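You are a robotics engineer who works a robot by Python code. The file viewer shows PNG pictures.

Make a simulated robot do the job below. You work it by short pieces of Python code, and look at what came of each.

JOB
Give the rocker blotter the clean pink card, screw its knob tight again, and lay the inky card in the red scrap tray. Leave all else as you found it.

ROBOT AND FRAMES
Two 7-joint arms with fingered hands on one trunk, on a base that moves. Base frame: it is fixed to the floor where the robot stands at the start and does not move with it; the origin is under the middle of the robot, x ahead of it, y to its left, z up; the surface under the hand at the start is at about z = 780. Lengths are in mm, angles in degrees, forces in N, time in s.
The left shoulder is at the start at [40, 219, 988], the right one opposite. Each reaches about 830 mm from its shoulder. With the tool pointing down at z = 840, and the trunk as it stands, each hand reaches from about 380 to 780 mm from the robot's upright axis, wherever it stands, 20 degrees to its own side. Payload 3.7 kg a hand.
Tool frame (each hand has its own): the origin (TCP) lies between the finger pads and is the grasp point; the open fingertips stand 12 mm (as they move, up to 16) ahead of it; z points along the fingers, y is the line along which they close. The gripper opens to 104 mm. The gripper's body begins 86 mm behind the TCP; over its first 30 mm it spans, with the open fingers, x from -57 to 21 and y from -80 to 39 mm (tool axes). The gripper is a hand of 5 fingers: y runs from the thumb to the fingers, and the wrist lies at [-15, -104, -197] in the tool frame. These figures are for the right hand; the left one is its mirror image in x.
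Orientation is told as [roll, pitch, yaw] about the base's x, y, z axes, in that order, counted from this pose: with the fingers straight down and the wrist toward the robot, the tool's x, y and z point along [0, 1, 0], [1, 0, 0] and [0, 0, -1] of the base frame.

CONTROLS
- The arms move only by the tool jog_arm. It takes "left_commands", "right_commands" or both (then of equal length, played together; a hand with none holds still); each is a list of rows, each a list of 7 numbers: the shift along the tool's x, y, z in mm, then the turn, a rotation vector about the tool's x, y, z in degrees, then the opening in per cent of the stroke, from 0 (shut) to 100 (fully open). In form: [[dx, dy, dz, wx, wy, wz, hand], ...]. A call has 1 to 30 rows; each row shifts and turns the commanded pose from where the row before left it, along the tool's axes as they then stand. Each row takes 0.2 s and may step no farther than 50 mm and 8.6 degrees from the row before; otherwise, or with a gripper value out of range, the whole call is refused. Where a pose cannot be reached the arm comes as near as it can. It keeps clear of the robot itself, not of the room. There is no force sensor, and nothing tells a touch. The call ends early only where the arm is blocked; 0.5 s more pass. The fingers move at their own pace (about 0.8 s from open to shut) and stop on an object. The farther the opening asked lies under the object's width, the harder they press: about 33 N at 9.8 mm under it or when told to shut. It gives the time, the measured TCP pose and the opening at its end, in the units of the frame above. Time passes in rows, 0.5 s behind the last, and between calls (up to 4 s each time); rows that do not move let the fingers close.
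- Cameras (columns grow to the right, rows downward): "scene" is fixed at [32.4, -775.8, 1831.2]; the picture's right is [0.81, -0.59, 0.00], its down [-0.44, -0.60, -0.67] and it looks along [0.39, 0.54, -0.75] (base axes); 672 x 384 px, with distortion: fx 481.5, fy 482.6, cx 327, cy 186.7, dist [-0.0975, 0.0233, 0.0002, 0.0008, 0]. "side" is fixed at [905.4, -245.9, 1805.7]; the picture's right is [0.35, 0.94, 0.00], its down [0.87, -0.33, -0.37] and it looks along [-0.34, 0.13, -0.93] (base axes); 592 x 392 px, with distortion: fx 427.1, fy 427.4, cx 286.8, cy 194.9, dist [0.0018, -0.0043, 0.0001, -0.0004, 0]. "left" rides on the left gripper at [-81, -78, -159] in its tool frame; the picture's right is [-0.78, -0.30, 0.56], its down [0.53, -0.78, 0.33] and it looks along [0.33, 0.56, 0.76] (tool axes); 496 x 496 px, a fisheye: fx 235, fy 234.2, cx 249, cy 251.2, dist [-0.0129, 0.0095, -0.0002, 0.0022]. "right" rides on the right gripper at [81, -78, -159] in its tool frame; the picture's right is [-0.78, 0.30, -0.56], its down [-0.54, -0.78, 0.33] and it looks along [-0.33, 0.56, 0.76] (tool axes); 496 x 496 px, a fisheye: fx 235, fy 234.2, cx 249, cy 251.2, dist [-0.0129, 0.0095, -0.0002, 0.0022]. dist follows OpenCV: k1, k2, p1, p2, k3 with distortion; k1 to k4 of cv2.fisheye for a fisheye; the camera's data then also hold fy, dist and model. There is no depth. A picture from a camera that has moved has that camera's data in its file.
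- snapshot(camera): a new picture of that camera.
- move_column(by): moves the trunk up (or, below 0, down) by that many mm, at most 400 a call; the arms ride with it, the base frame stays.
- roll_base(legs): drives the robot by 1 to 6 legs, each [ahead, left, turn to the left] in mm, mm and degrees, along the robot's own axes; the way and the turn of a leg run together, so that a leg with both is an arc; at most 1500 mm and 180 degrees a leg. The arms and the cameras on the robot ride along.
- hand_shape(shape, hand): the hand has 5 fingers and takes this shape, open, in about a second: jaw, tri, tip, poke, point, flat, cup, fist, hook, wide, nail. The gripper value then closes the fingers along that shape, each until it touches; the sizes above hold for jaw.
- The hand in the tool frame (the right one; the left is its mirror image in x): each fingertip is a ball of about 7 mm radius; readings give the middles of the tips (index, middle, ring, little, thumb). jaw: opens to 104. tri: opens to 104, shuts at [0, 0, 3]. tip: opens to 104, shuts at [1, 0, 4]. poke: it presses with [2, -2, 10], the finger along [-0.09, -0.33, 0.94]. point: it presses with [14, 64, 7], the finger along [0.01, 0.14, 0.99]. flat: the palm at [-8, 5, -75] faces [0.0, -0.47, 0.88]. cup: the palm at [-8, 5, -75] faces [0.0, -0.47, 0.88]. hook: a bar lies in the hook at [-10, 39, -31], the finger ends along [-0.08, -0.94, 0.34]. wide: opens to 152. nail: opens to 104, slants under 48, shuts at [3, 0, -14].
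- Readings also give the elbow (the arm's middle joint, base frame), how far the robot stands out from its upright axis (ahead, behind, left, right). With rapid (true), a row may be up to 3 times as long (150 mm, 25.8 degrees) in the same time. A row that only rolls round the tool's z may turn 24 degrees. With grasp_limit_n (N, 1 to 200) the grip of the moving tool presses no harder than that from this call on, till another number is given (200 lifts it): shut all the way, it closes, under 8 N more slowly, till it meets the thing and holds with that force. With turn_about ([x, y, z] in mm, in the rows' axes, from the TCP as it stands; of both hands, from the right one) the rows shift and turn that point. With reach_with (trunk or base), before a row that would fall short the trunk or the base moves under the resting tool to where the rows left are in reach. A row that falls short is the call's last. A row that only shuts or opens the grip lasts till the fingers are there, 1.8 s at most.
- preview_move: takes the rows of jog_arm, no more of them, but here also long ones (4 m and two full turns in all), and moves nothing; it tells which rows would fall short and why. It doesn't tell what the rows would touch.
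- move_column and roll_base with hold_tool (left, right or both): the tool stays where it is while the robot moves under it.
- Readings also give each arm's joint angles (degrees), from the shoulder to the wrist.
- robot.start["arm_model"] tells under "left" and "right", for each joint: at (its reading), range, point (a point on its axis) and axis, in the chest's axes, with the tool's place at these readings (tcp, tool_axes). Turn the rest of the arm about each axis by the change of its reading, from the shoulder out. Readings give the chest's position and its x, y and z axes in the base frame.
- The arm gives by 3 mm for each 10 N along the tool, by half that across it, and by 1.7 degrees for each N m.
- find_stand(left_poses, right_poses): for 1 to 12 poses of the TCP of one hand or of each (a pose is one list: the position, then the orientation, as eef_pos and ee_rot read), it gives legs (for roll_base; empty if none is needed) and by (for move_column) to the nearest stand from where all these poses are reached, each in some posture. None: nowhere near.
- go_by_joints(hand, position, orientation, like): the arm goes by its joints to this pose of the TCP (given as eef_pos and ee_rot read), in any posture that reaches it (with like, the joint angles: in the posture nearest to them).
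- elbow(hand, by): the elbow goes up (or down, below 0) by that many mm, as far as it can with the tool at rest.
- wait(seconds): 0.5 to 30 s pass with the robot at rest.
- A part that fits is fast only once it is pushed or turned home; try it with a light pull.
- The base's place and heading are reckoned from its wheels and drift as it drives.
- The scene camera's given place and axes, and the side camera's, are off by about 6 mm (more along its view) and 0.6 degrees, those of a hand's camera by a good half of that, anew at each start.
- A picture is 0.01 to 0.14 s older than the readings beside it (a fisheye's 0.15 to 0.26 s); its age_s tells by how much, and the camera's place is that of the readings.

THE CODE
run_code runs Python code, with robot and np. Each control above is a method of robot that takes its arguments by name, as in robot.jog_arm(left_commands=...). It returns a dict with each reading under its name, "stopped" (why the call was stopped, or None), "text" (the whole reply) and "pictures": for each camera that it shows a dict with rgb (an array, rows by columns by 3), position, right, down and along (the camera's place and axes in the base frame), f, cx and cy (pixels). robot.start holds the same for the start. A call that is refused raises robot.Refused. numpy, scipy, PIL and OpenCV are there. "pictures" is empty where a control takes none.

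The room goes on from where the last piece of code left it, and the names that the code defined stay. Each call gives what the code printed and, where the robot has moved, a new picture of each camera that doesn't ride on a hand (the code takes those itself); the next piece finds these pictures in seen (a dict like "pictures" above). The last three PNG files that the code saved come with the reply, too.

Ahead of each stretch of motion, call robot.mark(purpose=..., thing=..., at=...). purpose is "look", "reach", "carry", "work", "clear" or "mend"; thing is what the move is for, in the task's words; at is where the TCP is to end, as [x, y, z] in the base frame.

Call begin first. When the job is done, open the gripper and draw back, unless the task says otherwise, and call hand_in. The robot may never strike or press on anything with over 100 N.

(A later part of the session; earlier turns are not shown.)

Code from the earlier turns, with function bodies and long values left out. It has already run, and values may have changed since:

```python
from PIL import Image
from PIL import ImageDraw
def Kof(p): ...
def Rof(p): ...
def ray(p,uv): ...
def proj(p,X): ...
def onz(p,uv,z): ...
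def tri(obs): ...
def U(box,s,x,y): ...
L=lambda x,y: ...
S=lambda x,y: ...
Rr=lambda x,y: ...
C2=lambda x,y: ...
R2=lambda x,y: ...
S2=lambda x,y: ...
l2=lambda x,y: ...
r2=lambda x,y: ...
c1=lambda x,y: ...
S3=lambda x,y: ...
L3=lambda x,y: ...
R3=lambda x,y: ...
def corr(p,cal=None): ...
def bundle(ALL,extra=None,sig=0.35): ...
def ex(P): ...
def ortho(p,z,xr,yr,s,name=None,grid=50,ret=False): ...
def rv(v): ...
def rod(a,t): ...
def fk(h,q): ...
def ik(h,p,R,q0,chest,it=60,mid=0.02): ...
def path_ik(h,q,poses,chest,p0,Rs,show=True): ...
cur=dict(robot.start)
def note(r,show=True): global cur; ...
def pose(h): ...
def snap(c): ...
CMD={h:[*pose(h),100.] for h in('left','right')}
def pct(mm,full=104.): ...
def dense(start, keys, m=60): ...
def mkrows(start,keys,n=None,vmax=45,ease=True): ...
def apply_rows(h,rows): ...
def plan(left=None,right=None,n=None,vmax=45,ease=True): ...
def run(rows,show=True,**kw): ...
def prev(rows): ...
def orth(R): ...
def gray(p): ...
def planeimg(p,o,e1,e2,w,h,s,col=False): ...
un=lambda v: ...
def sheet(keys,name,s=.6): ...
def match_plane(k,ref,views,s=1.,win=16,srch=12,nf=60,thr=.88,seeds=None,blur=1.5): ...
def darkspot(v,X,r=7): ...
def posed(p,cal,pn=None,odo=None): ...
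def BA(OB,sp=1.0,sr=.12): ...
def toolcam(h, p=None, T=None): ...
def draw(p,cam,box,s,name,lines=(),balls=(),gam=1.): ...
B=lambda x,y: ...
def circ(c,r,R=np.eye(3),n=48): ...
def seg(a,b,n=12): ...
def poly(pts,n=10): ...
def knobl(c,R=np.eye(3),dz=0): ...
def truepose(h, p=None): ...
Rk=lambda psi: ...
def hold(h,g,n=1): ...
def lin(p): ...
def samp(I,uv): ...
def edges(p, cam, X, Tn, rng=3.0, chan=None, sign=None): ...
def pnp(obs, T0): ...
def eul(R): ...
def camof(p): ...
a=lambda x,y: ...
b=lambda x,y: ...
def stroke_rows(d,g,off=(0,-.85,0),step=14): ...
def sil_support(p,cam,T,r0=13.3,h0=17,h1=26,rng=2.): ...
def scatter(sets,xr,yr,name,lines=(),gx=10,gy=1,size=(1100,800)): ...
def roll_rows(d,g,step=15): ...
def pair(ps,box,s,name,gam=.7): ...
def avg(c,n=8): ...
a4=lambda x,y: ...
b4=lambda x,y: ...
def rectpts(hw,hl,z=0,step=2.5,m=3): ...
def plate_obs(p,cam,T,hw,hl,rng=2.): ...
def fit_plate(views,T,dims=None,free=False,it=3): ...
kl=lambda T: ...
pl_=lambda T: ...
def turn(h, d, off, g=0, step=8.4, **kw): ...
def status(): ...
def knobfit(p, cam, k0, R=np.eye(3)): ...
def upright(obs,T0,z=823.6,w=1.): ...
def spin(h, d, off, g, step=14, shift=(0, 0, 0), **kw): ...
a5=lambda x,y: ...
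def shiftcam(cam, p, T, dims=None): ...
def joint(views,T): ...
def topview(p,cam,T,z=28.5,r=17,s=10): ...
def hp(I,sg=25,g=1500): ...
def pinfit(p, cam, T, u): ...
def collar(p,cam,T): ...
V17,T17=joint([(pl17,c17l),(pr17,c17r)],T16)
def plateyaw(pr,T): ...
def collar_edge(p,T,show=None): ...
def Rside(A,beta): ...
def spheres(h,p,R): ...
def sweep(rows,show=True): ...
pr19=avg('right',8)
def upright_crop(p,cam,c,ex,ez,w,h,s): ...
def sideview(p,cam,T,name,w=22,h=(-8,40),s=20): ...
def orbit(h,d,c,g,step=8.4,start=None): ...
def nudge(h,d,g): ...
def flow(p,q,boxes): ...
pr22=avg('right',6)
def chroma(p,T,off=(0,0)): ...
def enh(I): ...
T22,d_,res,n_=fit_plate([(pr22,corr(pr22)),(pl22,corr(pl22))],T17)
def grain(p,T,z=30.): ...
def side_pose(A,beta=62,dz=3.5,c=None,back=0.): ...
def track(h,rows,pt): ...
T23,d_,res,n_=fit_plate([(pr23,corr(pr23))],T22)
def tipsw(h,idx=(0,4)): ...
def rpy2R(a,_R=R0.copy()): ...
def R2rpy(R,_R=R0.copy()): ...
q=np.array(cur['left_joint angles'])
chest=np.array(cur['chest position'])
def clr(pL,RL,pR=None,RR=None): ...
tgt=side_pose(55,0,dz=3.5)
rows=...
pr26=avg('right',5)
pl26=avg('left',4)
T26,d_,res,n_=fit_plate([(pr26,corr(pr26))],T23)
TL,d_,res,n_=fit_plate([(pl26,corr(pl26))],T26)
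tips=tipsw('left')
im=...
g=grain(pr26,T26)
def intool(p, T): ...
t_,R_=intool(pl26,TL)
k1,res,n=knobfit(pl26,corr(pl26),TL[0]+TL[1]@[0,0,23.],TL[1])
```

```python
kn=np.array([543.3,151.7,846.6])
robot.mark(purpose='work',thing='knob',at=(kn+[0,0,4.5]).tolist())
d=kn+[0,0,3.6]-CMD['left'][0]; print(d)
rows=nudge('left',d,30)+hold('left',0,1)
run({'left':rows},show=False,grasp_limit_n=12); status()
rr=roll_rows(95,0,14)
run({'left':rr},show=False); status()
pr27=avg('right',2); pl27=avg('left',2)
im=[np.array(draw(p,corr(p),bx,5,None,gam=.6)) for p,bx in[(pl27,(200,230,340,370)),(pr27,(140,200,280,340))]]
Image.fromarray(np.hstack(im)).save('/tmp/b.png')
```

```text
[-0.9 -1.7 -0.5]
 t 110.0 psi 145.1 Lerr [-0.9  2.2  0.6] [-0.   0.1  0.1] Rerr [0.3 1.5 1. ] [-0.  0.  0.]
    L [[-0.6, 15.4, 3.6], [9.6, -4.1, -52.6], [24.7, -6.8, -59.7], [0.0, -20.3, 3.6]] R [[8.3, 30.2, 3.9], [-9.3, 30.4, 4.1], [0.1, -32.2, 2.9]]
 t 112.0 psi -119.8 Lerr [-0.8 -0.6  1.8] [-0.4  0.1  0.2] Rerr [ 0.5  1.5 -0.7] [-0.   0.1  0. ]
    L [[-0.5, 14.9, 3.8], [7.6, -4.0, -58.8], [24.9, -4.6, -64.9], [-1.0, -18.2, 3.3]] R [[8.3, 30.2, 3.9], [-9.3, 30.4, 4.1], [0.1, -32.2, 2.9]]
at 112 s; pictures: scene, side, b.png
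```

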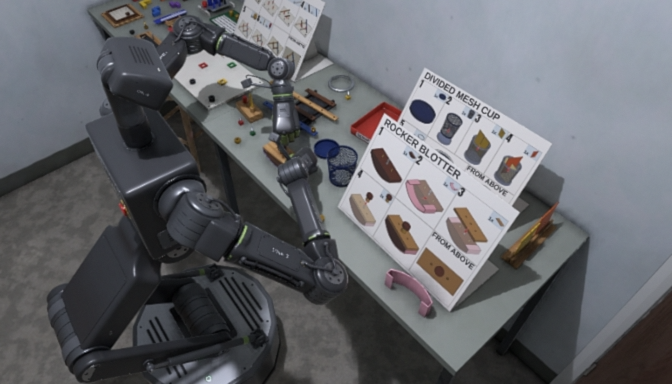

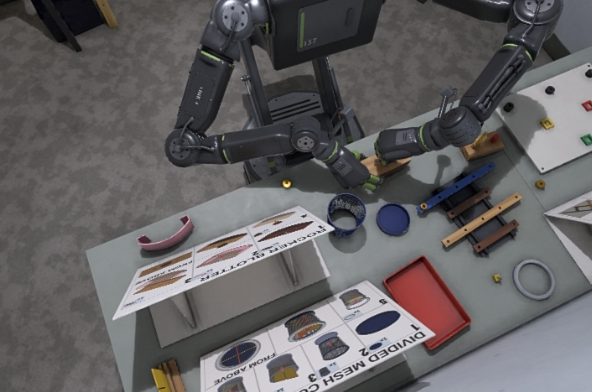

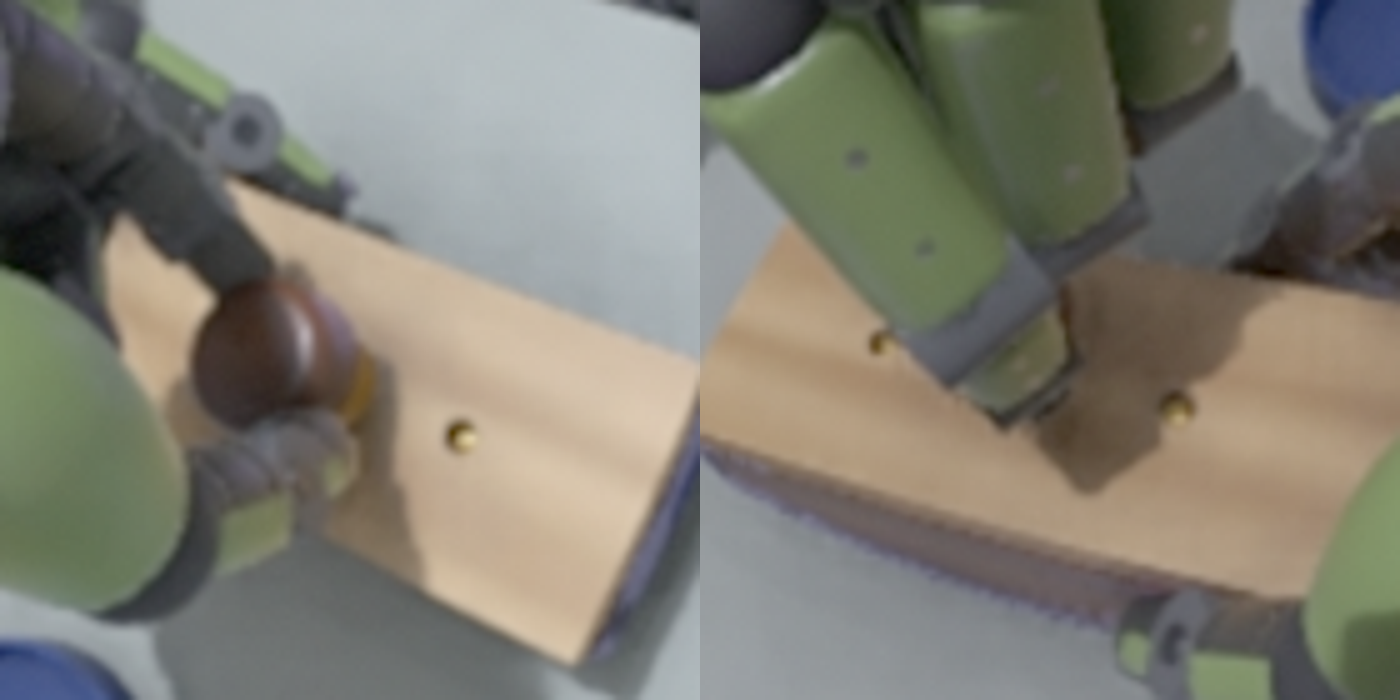

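```python
rr=roll_rows(92,0,14)
for r_ in rr: r_[2]=-0.6/len(rr)
sweep({'left':rr})
run({'left':rr},show=False); status(); print(np.round(cur['left_joint angles']))
pr28=avg('right',4); pl28=avg('left',4)
T28,d_,res,n_=fit_plate([(pl28,corr(pl28))],TL); print(T28[0].round(1),np.round(eul(T28[1]),1),res,n_)
im=[np.array(draw(p,corr(p),bx,5,None,lines=kl(T_),gam=.6)) for p,bx,T_ in[(pl28,(200,230,340,370),T28),(pr28,(140,200,280,340),fit_plate([(pr28,corr(pr28))],T26)[0])]]
Image.fromarray(np.hstack(im)).save('/tmp/b.png')
```

```text
closest hands (11.2, 5, 'idxpip', 'idxmcp')
{('left', 'cam'): (998, 0, [500.0, 262.0, 1020.0]), ('left', 'wrist'): (999, 0, [598.0, 241.0, 1047.0]), ('left', 'palm'): (913, 0, [561.0, 155.0, 955.0]), ('left', 'litmcp'): (908, 0, [574.0, 105.0, 920.0])}
 t 114.2 psi -28.1 Lerr [1.3 0.8 1.9] [-0.4 -0.3 -0.1] Rerr [ 0.   1.4 -0.7] [0.1 0.1 0.2]
    L [[-0.5, 14.9, 3.8], [7.6, -4.0, -58.8], [24.9, -4.6, -64.9], [-0.1, -19.1, 3.3]] R [[8.3, 30.2, 3.9], [-9.3, 30.4, 4.1], [0.9, -33.1, 3.7]]
[ 124.   30. -126.  128.   61.  -46.   85.]
[542.9 152.5 824. ] [-2.4 -0.2  8.7] 0.08532394486136756 107
at 114 s; pictures: scene, side, b.png
```

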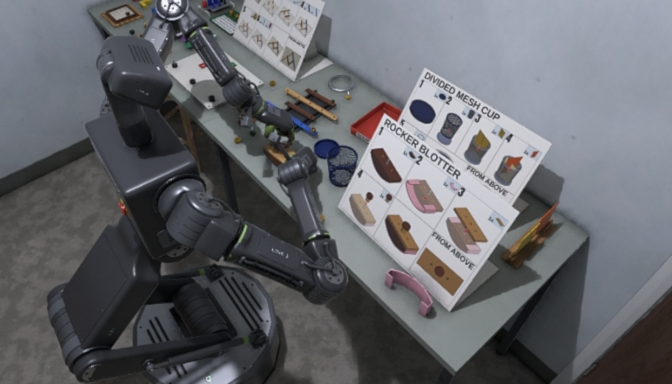

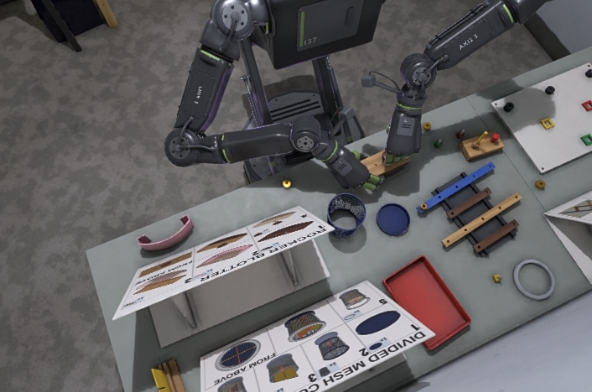

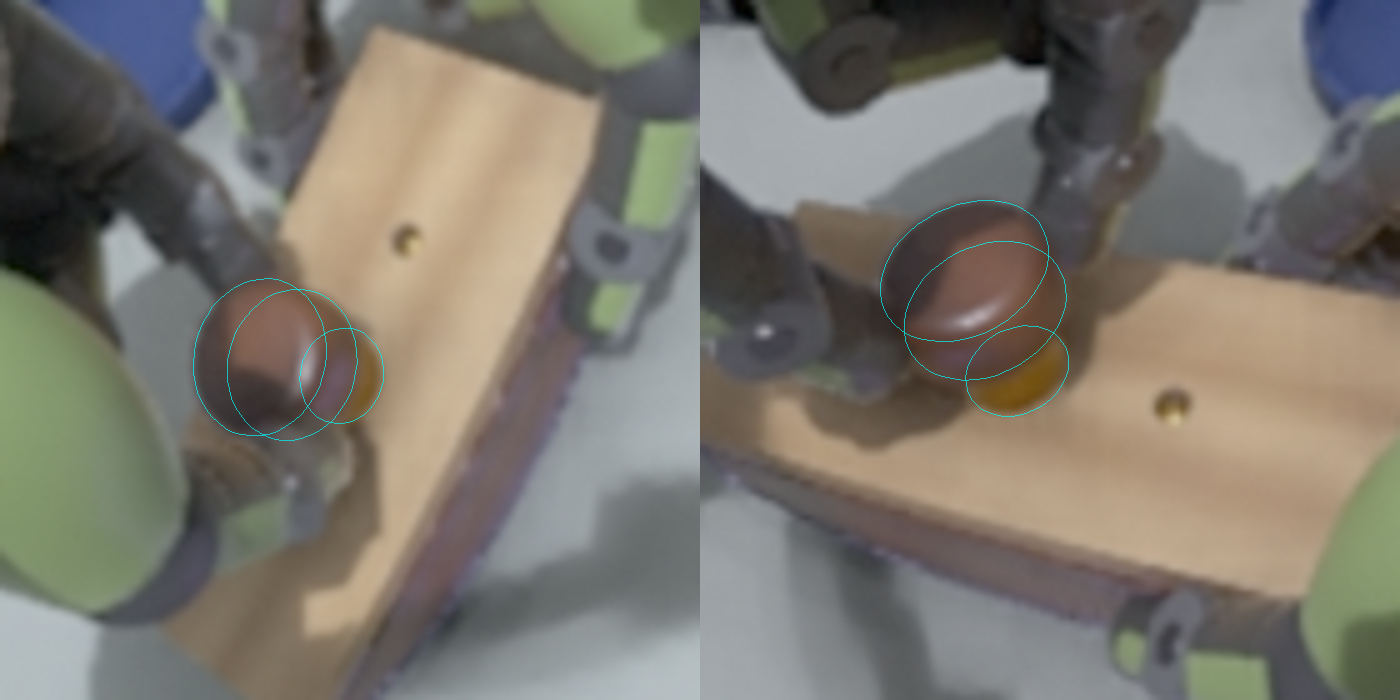

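```python
pr28=avg('right',8)
TR28=fit_plate([(pr28,corr(pr28))],T26)[0]; TR19=fit_plate([(pr19,corr(pr19))],T17)[0]; TR22=fit_plate([(pr22,corr(pr22))],T22)[0]
for p,T_ in[(pr19,TR19),(pr22,TR22),(pr28,TR28)]: print(collar_edge(p,T_))
def plateview(p,T,r=40,s=8,z=0,ru=None,gam=.7):
    ru=ru or r
    a_,b_=np.meshgrid(np.arange(-ru,ru,1/s),np.arange(-r,r,1/s)); X=np.c_[-b_.ravel(),-a_.ravel(),np.full(a_.size,z)]@T[1].T+T[0]
    I=samp(np.asarray(p['rgb'],np.float32),proj(corr(p),X)).reshape(*a_.shape,3); im=Image.fromarray((255*(np.clip(I,0,255)/255)**gam).astype(np.uint8)); d=ImageDraw.Draw(im,'RGBA')
    for u in(-28,0,28): d.line([((ru+u)*s,0),((ru+u)*s,2*r*s)],fill=(0,255,255,90))
    d.line([(0,r*s),(2*ru*s,r*s)],fill=(0,255,255,90)); d.ellipse([(ru-8.7)*s,(r-8.7)*s,(ru+8.7)*s,(r+8.7)*s],outline=(255,0,0,120))
    return np.array(im)
Image.fromarray(np.vstack([plateview(p,T_,r=20,ru=45,s=12) for p,T_ in[(pr19,TR19),(pr28,TR28)]])).save('/tmp/b.png')
g=grain(pr28,TR28); print(g[:2]); g2=grain(pl28,T28); print(g2[:2]); Image.fromarray(np.hstack([g[2],g2[2]])).save('/tmp/a.png')
```

```text
pin [  0.1 -27.9] edge 8.30 8.70 55
[[[130.7  82.5  69.1]
  [130.8  82.6  69.3]
  [130.9  82.8  69.4]
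  ...
  [215.1 169.2 121.5]
  [215.4 169.3 121.6]
  [215.6 169.5 121.7]]

 [[130.4  82.3  69.1]
  [130.5  82.5  69.3]
  [130.6  82.6  69.4]
  ...
  [214.7 168.7 121.1]
  [214.9 168.9 121.2]
  [215.1 169.1 121.3]]

 [[130.1  82.1  69.1]
  [130.2  82.2  69.3]
  [130.2  82.4  69.4]
  ...
  [214.2 168.3 120.8]
  [214.4 168.5 120.8]
  [214.7 168.6 120.9]]

 ...

 [[220.6 177.1 130.8]
  [220.  176.6 130.3]
  [219.4 176.  129.8]
  ...
  [222.9 179.1 130.9]
  [222.9 179.1 130.9]
  [222.9 179.  130.8]]

 [[220.9 177.4 131.1]
  [220.3 176.9 130.6]
  [219.7 176.3 130.1]
  ...
  [223.3 179.6 131.3]
  [223.3 179.5 131.3]
  [223.3 179.4 131.2]]

 [[221.2 177.7 131.4]
  [220.6 177.2 130.9]
  [220.  176.7 130.5]
  ...
  [223.7 180.  131.7]
  [223.7 179.9 131.6]
  [223.7 179.9 131.6]]]
pin [  0.2 -27.8] edge 8.35 8.75 58
[[[133.9  85.   72.7]
  [133.7  85.   72.8]
  [133.5  84.9  72.9]
  ...
  [227.  179.1 127.6]
  [227.3 179.3 127.7]
  [227.7 179.5 127.8]]

 [[133.5  84.8  72.6]
  [133.4  84.8  72.7]
  [133.2  84.7  72.8]
  ...
  [226.5 178.7 127.2]
  [226.8 178.8 127.3]
  [227.1 179.  127.4]]

 [[133.2  84.6  72.4]
  [133.   84.6  72.5]
  [132.9  84.5  72.6]
  ...
  [226.  178.3 126.8]
  [226.3 178.4 126.8]
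  [226.6 178.6 126.9]]

 ...

 [[230.4 184.9 135.7]
  [230.3 184.8 135.6]
  [230.2 184.7 135.5]
  ...
  [234.7 187.8 138.7]
  [234.7 187.8 138.7]
  [234.9 187.9 138.7]]

 [[231.  185.5 136.1]
  [230.8 185.3 136. ]
  [230.7 185.3 135.9]
  ...
  [235.5 188.7 139.5]
  [235.5 188.7 139.5]
  [235.6 188.7 139.5]]

 [[231.7 186.1 136.6]
  [231.5 186.  136.4]
  [231.3 185.9 136.3]
  ...
  [236.2 189.5 140.2]
  [236.2 189.5 140.2]
  [236.3 189.4 140.1]]]
pin [  0.1 -27.9] edge 7.80 8.20 56
[[[115.   70.1  55. ]
  [115.1  70.2  55.1]
  [115.2  70.3  55.3]
  ...
  [197.7 155.3 112.1]
  [198.7 155.9 112.3]
  [199.5 156.3 112.5]]

 [[114.9  70.1  55.1]
  [115.   70.2  55.2]
  [115.1  70.2  55.3]
  ...
  [197.9 155.4 112. ]
  [198.8 155.9 112.2]
  [199.6 156.4 112.4]]

 [[114.9  70.1  55.1]
  [114.9  70.1  55.2]
  [115.   70.2  55.3]
  ...
  [198.1 155.4 111.9]
  [199.  155.9 112.1]
  [199.7 156.3 112.2]]

 ...

 [[ 82.4  64.3  47. ]
  [ 82.3  64.2  46.9]
  [ 82.3  64.1  46.7]
  ...
  [215.5 171.1 125.1]
  [215.4 171.1 125.1]
  [215.4 171.1 125.1]]

 [[ 82.6  64.3  46.9]
  [ 82.5  64.2  46.8]
  [ 82.5  64.1  46.6]
  ...
  [215.9 171.5 125.6]
  [215.9 171.5 125.5]
  [215.9 171.5 125.5]]

 [[ 82.8  64.2  46.7]
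  [ 82.7  64.1  46.6]
  [ 82.7  64.1  46.4]
  ...
  [216.4 172.  126. ]
  [216.4 172.  126. ]
  [216.3 172.  125.9]]]
(336, np.float64(0.7566810478047724))
(328, np.float64(0.7812653756890593))
at 114 s; pictures: b.png, a.png
```

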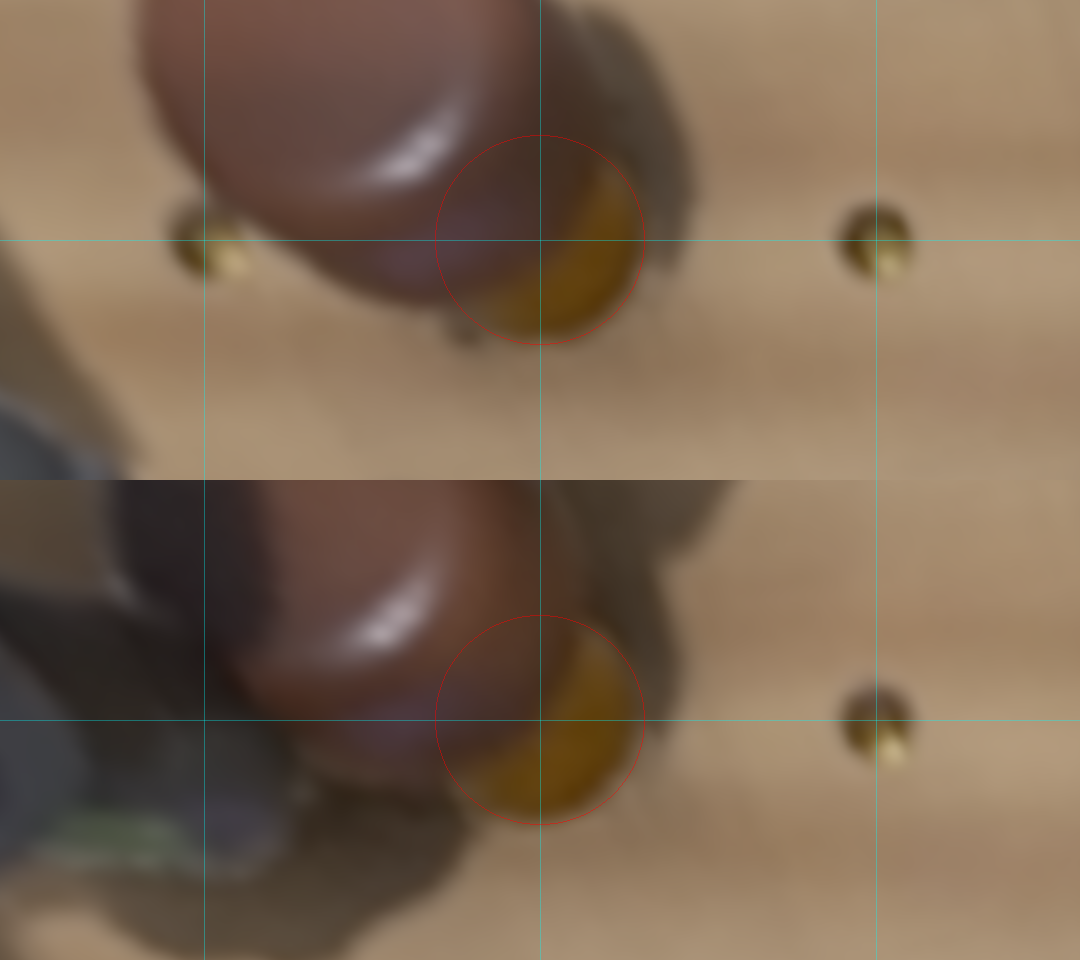

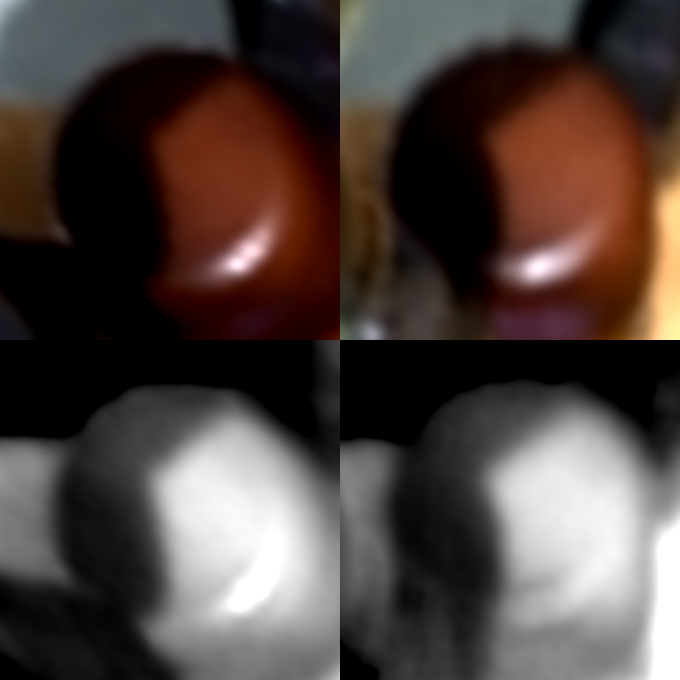

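```python
def back_stroke(d=-187,dp=(0,0,0),g=44,step=19):
    rr=roll_rows(d,g,step); p_,R_=CMD['left'][0].copy(),CMD['left'][1].copy(); out=hold('left',g,1)
    for v in rr:
        v[:3]=[float(x) for x in R_.T@np.array(dp,float)/len(rr)]; R_=R_@rv(v[3:6]); out.append(v)
    out[-1][6]=36.
    return out
def fwd_stroke(d=187,rise=0.5,step=15,late=0.):
    rr=roll_rows(d,0,step)
    for v in rr: v[2]=-rise/len(rr)
    for v in rr[-3:]: v[2]-=late/3
    return hold('left',0,1)+rr
def look2(tag,n=5):
    global TRk,TLk
    pr_=avg('right',n); pl__=avg('left',3)
    TRk=fit_plate([(pr_,corr(pr_))],TRk)[0]; TLk=fit_plate([(pl__,corr(pl__))],TRk)[0]
    print('R',TRk[0].round(1),np.round(eul(TRk[1]),1),'L',TLk[0].round(1),np.round(eul(TLk[1]),1))
    try: collar_edge(pr_,TRk)
    except Exception as e: print(e)
    im=[np.array(draw(p,corr(p),bx,5,None,lines=kl(T_),gam=.6)) for p,bx,T_ in[(pl__,(200,230,340,370),TLk),(pr_,(140,200,280,340),TRk)]]
    Image.fromarray(np.hstack(im)).save('/tmp/b.png'); PIC[tag]=(pl__,pr_,TLk,TRk)
PIC={}; TRk=TR28
print(TR28[0],CMD['left'][0])
robot.mark(purpose='work',thing='knob',at=(CMD['left'][0]+[0,0,2.5]).tolist())
run({'left':back_stroke(dp=(-.3,.5,0))},show=False,grasp_limit_n=12); status(); print(np.round(cur['left_joint angles']))
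run({'left':fwd_stroke(late=1.5)},show=False); status(); print(np.round(cur['left_joint angles']))
look2(29)
```

```text
[541.3 154.1 823.2] [543.3 151.7 850.8]
 t 118.4 psi 144.8 Lerr [1.  1.8 1.7] [ 0.   0.  -0.2] Rerr [ 0.3 -0.4  0.4] [-0.1  0.2  0.1]
    L [[-0.2, 22.6, 2.3], [8.3, -3.6, -48.2], [24.8, -7.6, -56.0], [-0.3, -26.1, 3.5]] R [[9.4, 30.2, 4.2], [-9.3, 30.4, 4.1], [0.2, -32.9, 3.2]]
[ 100.    6. -103.   75.  122. -112. -145.]
 t 123.0 psi -28.0 Lerr [0.5 0.7 1.4] [-0.1 -0.3  0. ] Rerr [-0.3  1.1  0.2] [-0.1  0.1  0.2]
    L [[-0.4, 17.0, 3.4], [8.5, -2.4, -59.5], [24.1, -4.9, -65.9], [-0.9, -17.6, 2.2]] R [[7.9, 30.0, 3.9], [-9.3, 30.4, 4.1], [-0.2, -32.0, 3.2]]
[ 126.   28. -128.  128.   61.  -45.   86.]
R [541.  153.7 823.5] [-1.8  0.7  6.7] L [543.  153.2 823.2] [-1.5 -0.6  8.2]
pin [  0.1 -27.8] edge 7.90 8.30 55
at 123 s; pictures: scene, side, b.png
```

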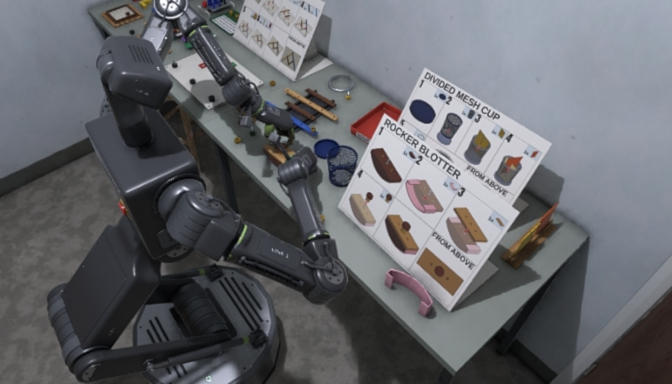

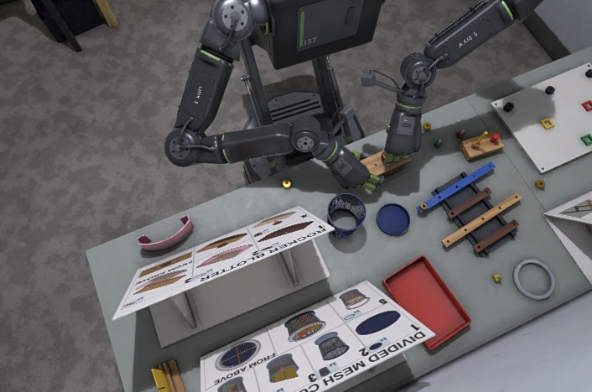

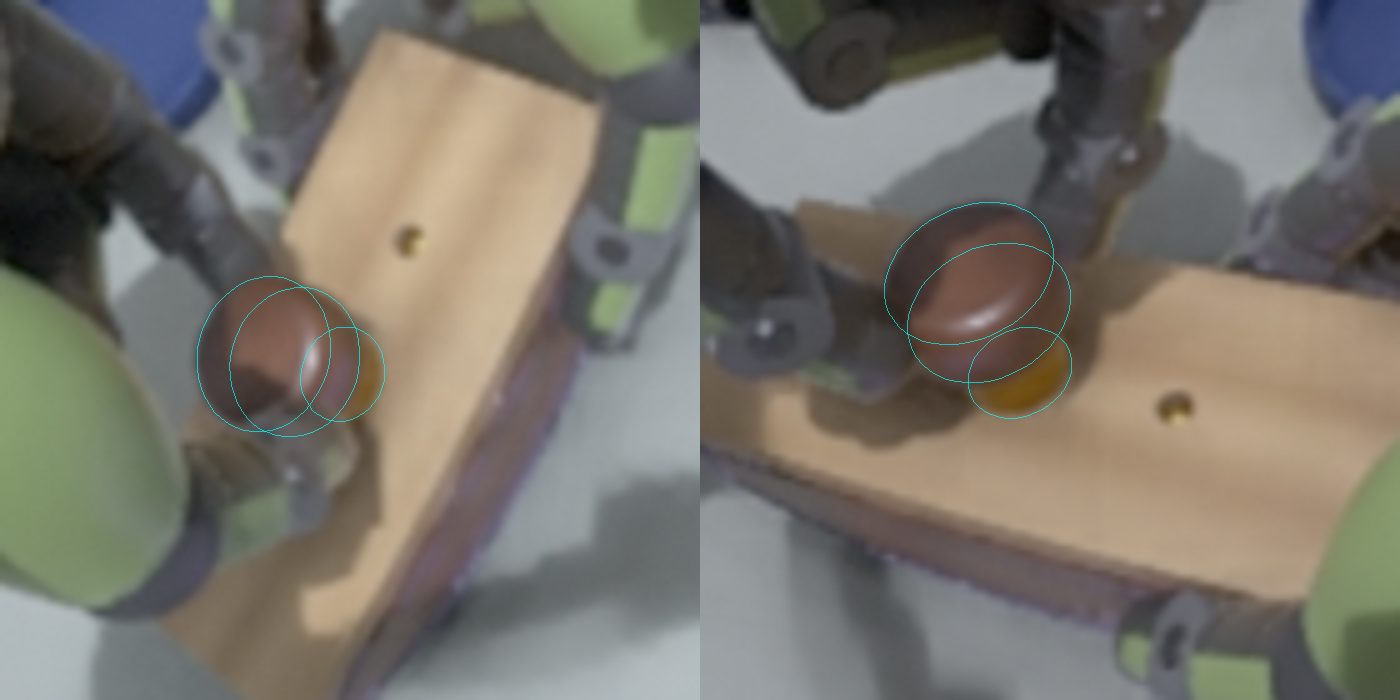

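```python
pl29,pr29,TL29,TR29=PIC[29]
Image.fromarray(np.vstack([plateview(p,T_,r=34,ru=50,s=7) for p,T_ in[(pr19,TR19),(pr28,TR28),(pr29,TR29)]])).save('/tmp/b.png')
def grain2(p,T,z=30.5):
    cam=corr(p); k,res,n=knobfit(p,cam,T[0]+T[1]@[0,0,22.5],T[1]); Tk=(k-T[1]@[0,0,22.5],T[1])
    I=topview(p,cam,Tk,z=z,r=17,s=10); L=(np.clip(I,0,255)/255)**2.2; c=np.maximum(L[...,0]-L[...,1]*1.0,1e-5)**(1/2.2)*255
    yy,xx=np.mgrid[-17:17:.1,-17:17:.1]; m=(xx**2+yy**2<9.5**2); hi=np.percentile(c[m],95); V=np.clip((c-hi*.68)/(hi*.36)*255,0,255)
    print(T[1].T@(k-T[0])); return np.vstack([np.clip((I-25)*2.4,0,255),np.repeat(V[...,None],3,2)]).astype(np.uint8)
Image.fromarray(np.hstack([grain2(p,T_) for p,T_ in[(pr19,TR19),(pr22,TR22),(pr28,TR28),(pr29,TR29)]])).save('/tmp/a.png')
pair([pl28,pl29],(230,230,340,390),6,'/tmp/c.png',gam=.6)
```

```text
[-0.6 -0.5 22.5]
[-0.6 -0.3 22.5]
[-0.8 -0.  22.5]
[-0.5 -0.3 22.5]
at 123 s; pictures: b.png, a.png, c.png
```

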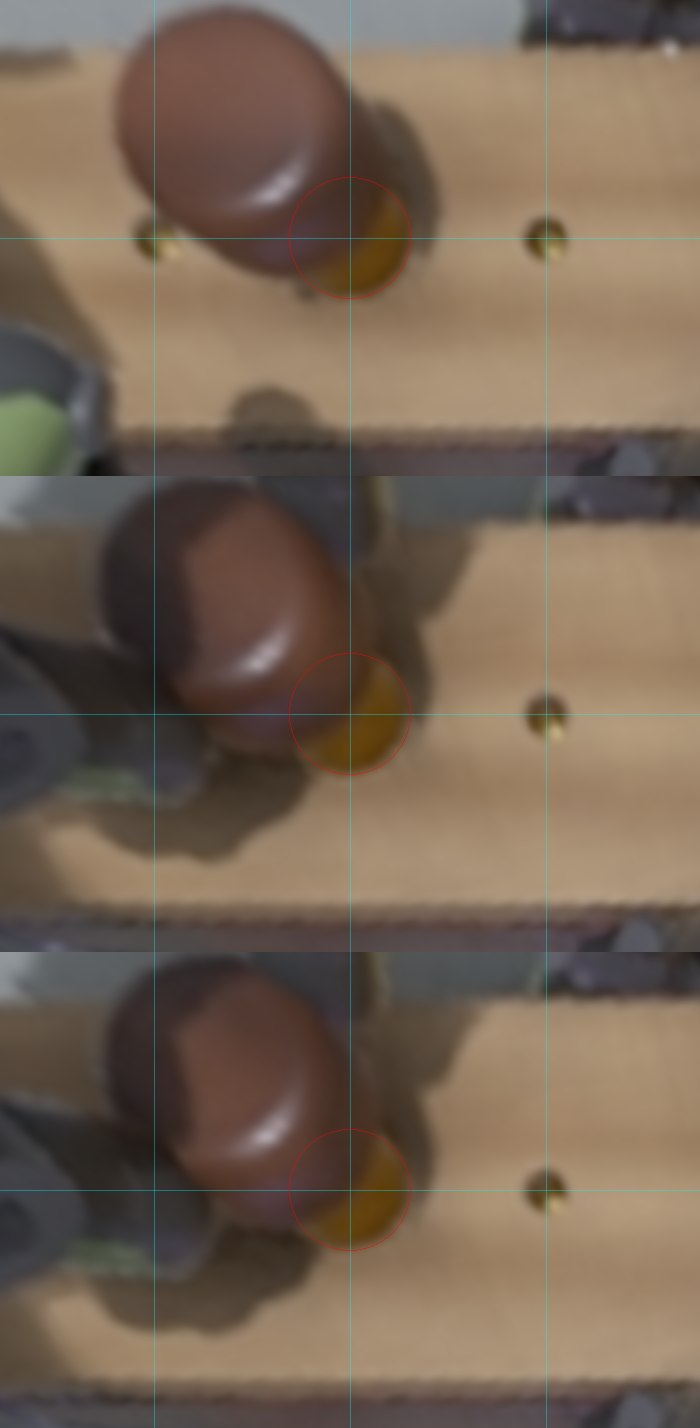

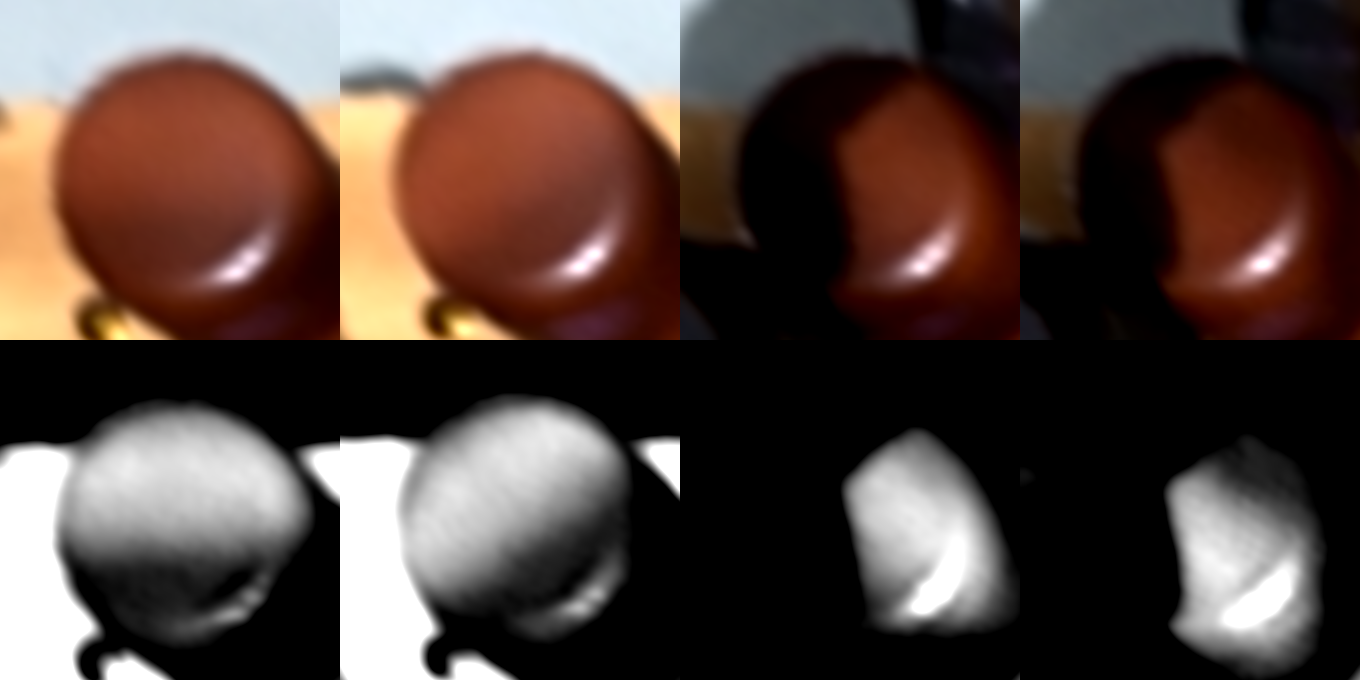

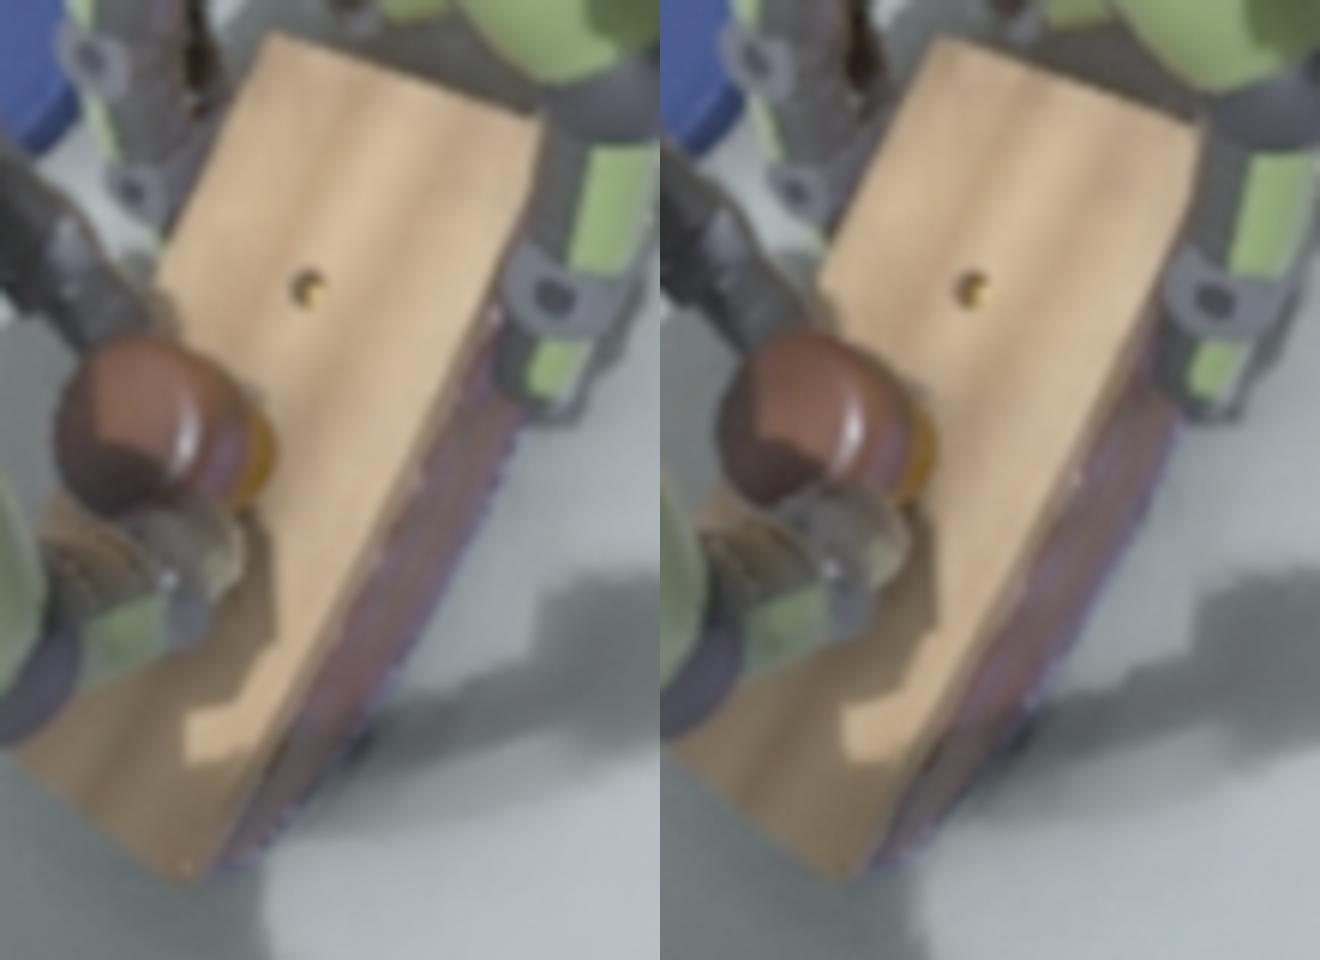

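```python
robot.mark(purpose='work',thing='knob',at=(CMD['left'][0]+[0,0,3]).tolist())
run({'left':nudge('left',[0,0,1.5],0)*2},show=False); status()
look2(30)
pair([pl29,PIC[30][0]],(230,230,340,390),6,'/tmp/c.png',gam=.6)
Image.fromarray(np.vstack([plateview(p,T_,r=34,ru=50,s=7) for p,T_ in[(pr29,TR29),(PIC[30][1],PIC[30][3])]])).save('/tmp/a.png')
```

```text
t 123.7 psi -28.0 Lerr [ 1.1  1.4 -0.4] [-0.1 -0.2  0. ] Rerr [0.1 1.2 0.6] [-0.   0.1  0.2]
    L [[-0.4, 17.0, 3.4], [8.5, -2.4, -59.5], [24.9, -4.3, -65.7], [-0.9, -17.6, 2.2]] R [[7.9, 30.0, 3.9], [-9.3, 30.4, 4.1], [-0.2, -32.0, 3.2]]
R [542.7 152.4 823.2] [-1.6  0.1  6.8] L [542.1 153.  824.7] [-1.7 -0.1  6.7]
pin [  0.  -27.8] edge 7.35 7.75 58
at 124 s; pictures: scene, side, b.png, c.png, a.png
```

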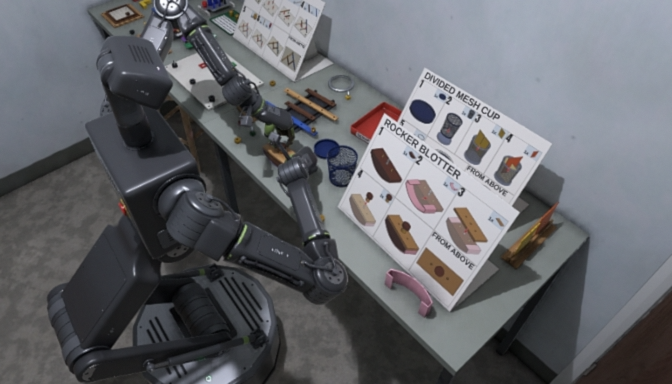

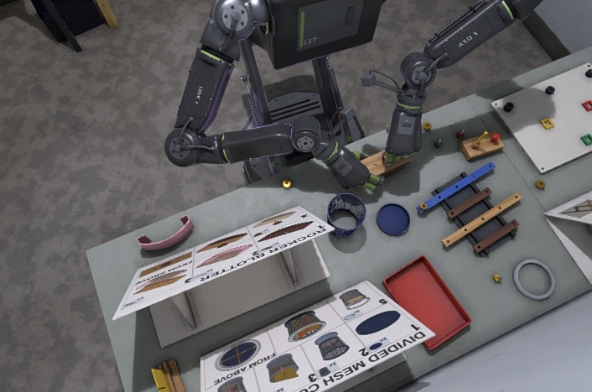

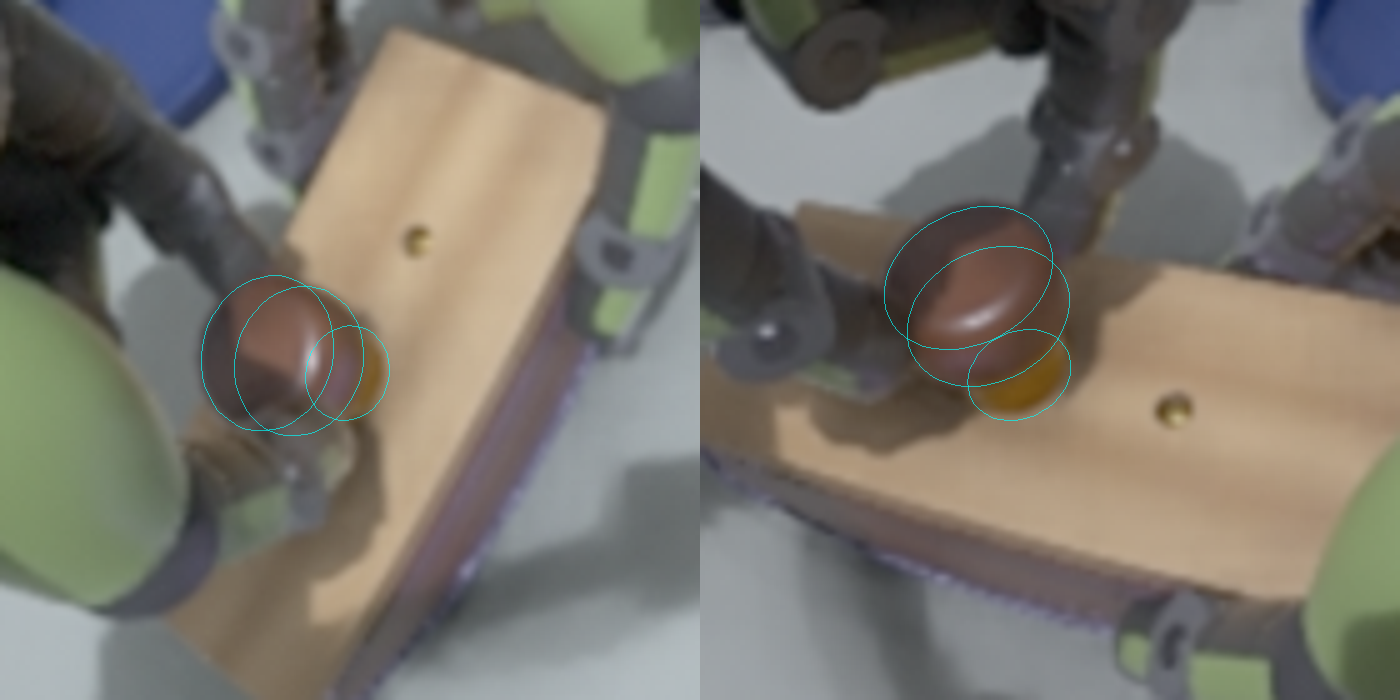

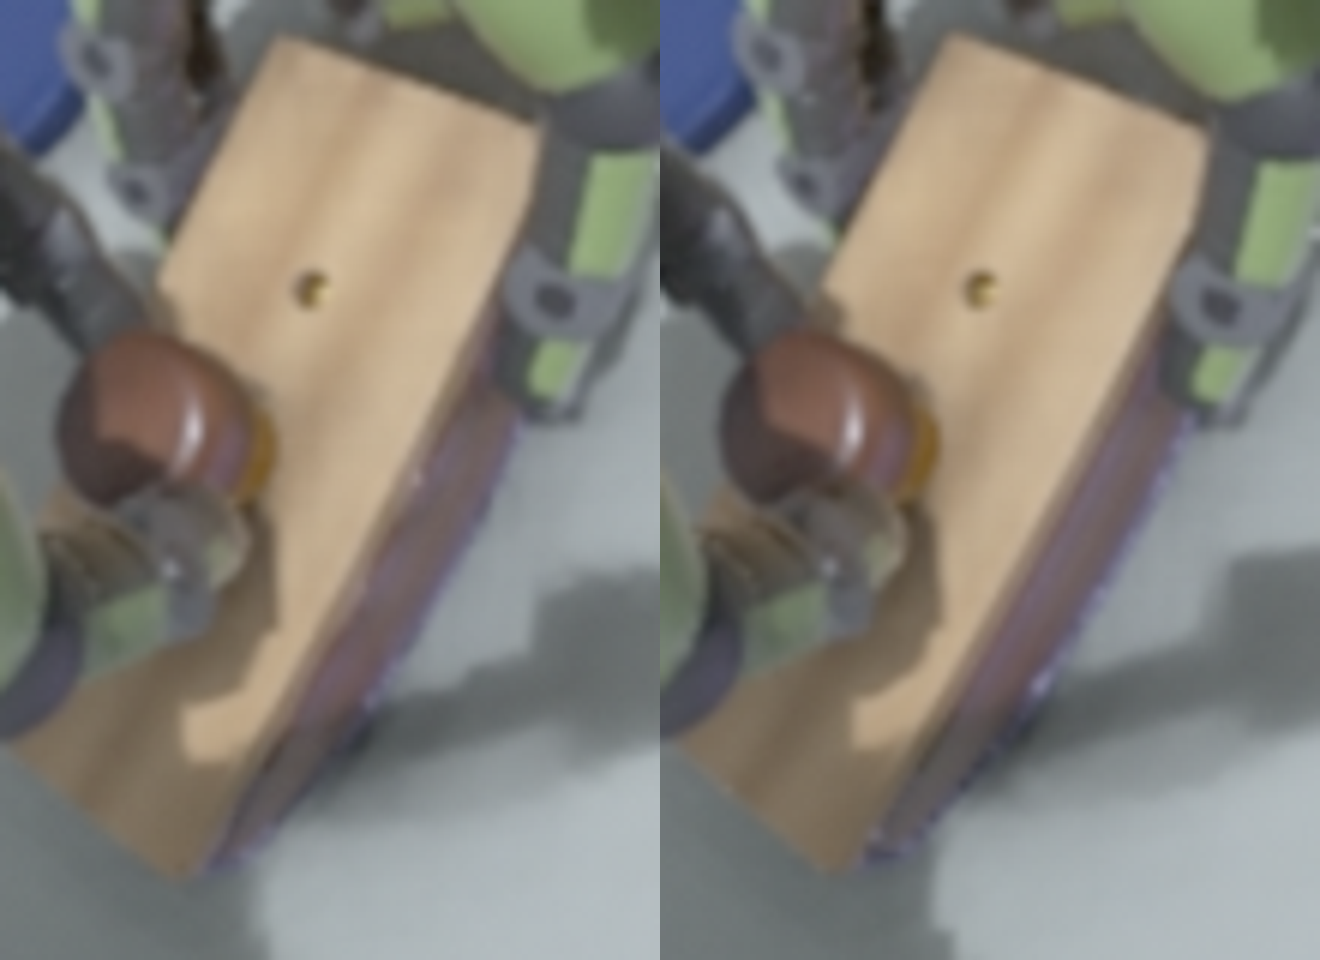

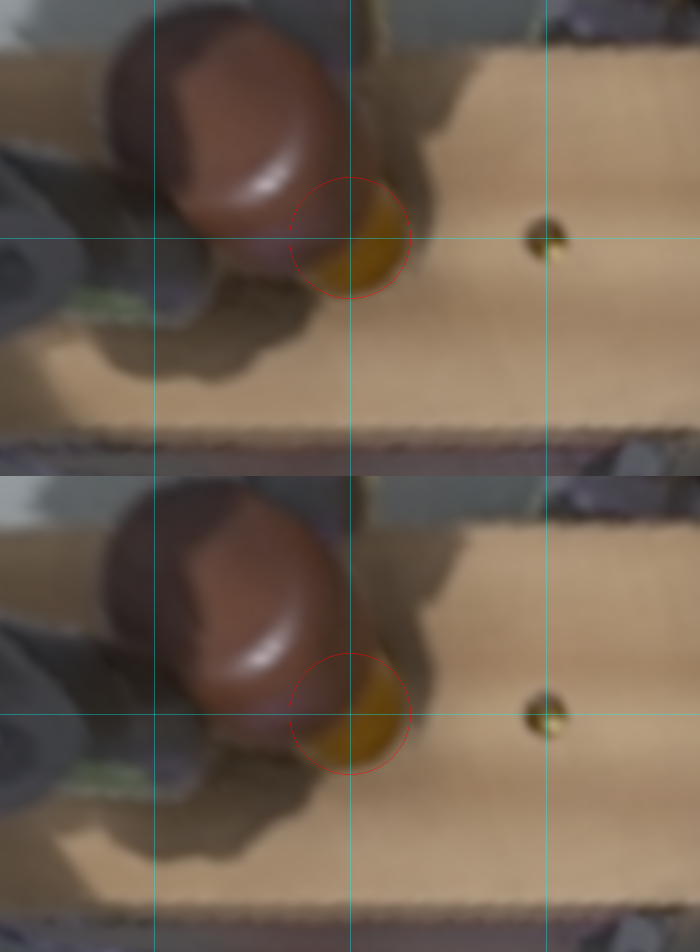

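```python
robot.mark(purpose='carry',thing='knob',at=(CMD['left'][0]+[0,0,8]).tolist())
run({'left':nudge('left',[0,0,2.7],0)*3},show=False); status()
look2(31)
pair([PIC[30][0],PIC[31][0]],(230,230,340,390),6,'/tmp/c.png',gam=.6)
Image.fromarray(np.vstack([plateview(p,T_,r=34,ru=50,s=7) for p,T_ in[(PIC[30][1],PIC[30][3]),(PIC[31][1],PIC[31][3])]])).save('/tmp/a.png')
```

```text
t 124.8 psi -28.0 Lerr [-0.5  1.5  0.4] [ 0.1 -0.3  0. ] Rerr [ 0.   1.3 -0.5] [-0.1  0.1  0. ]
    L [[-2.0, 5.5, 1.7], [8.5, -2.4, -59.5], [25.3, -4.1, -65.2], [-1.0, -5.1, 0.3]] R [[7.9, 30.0, 3.9], [-9.3, 30.4, 4.1], [-0.2, -32.0, 3.2]]
R [543.5 151.7 823. ] [-0.4  0.1  6.7] L [542.8 149.7 825.2] [-1.2 -0.1  6.4]
pin [  0.2 -27.6] edge 8.10 8.50 56
at 125 s; pictures: scene, side, b.png, c.png, a.png
```

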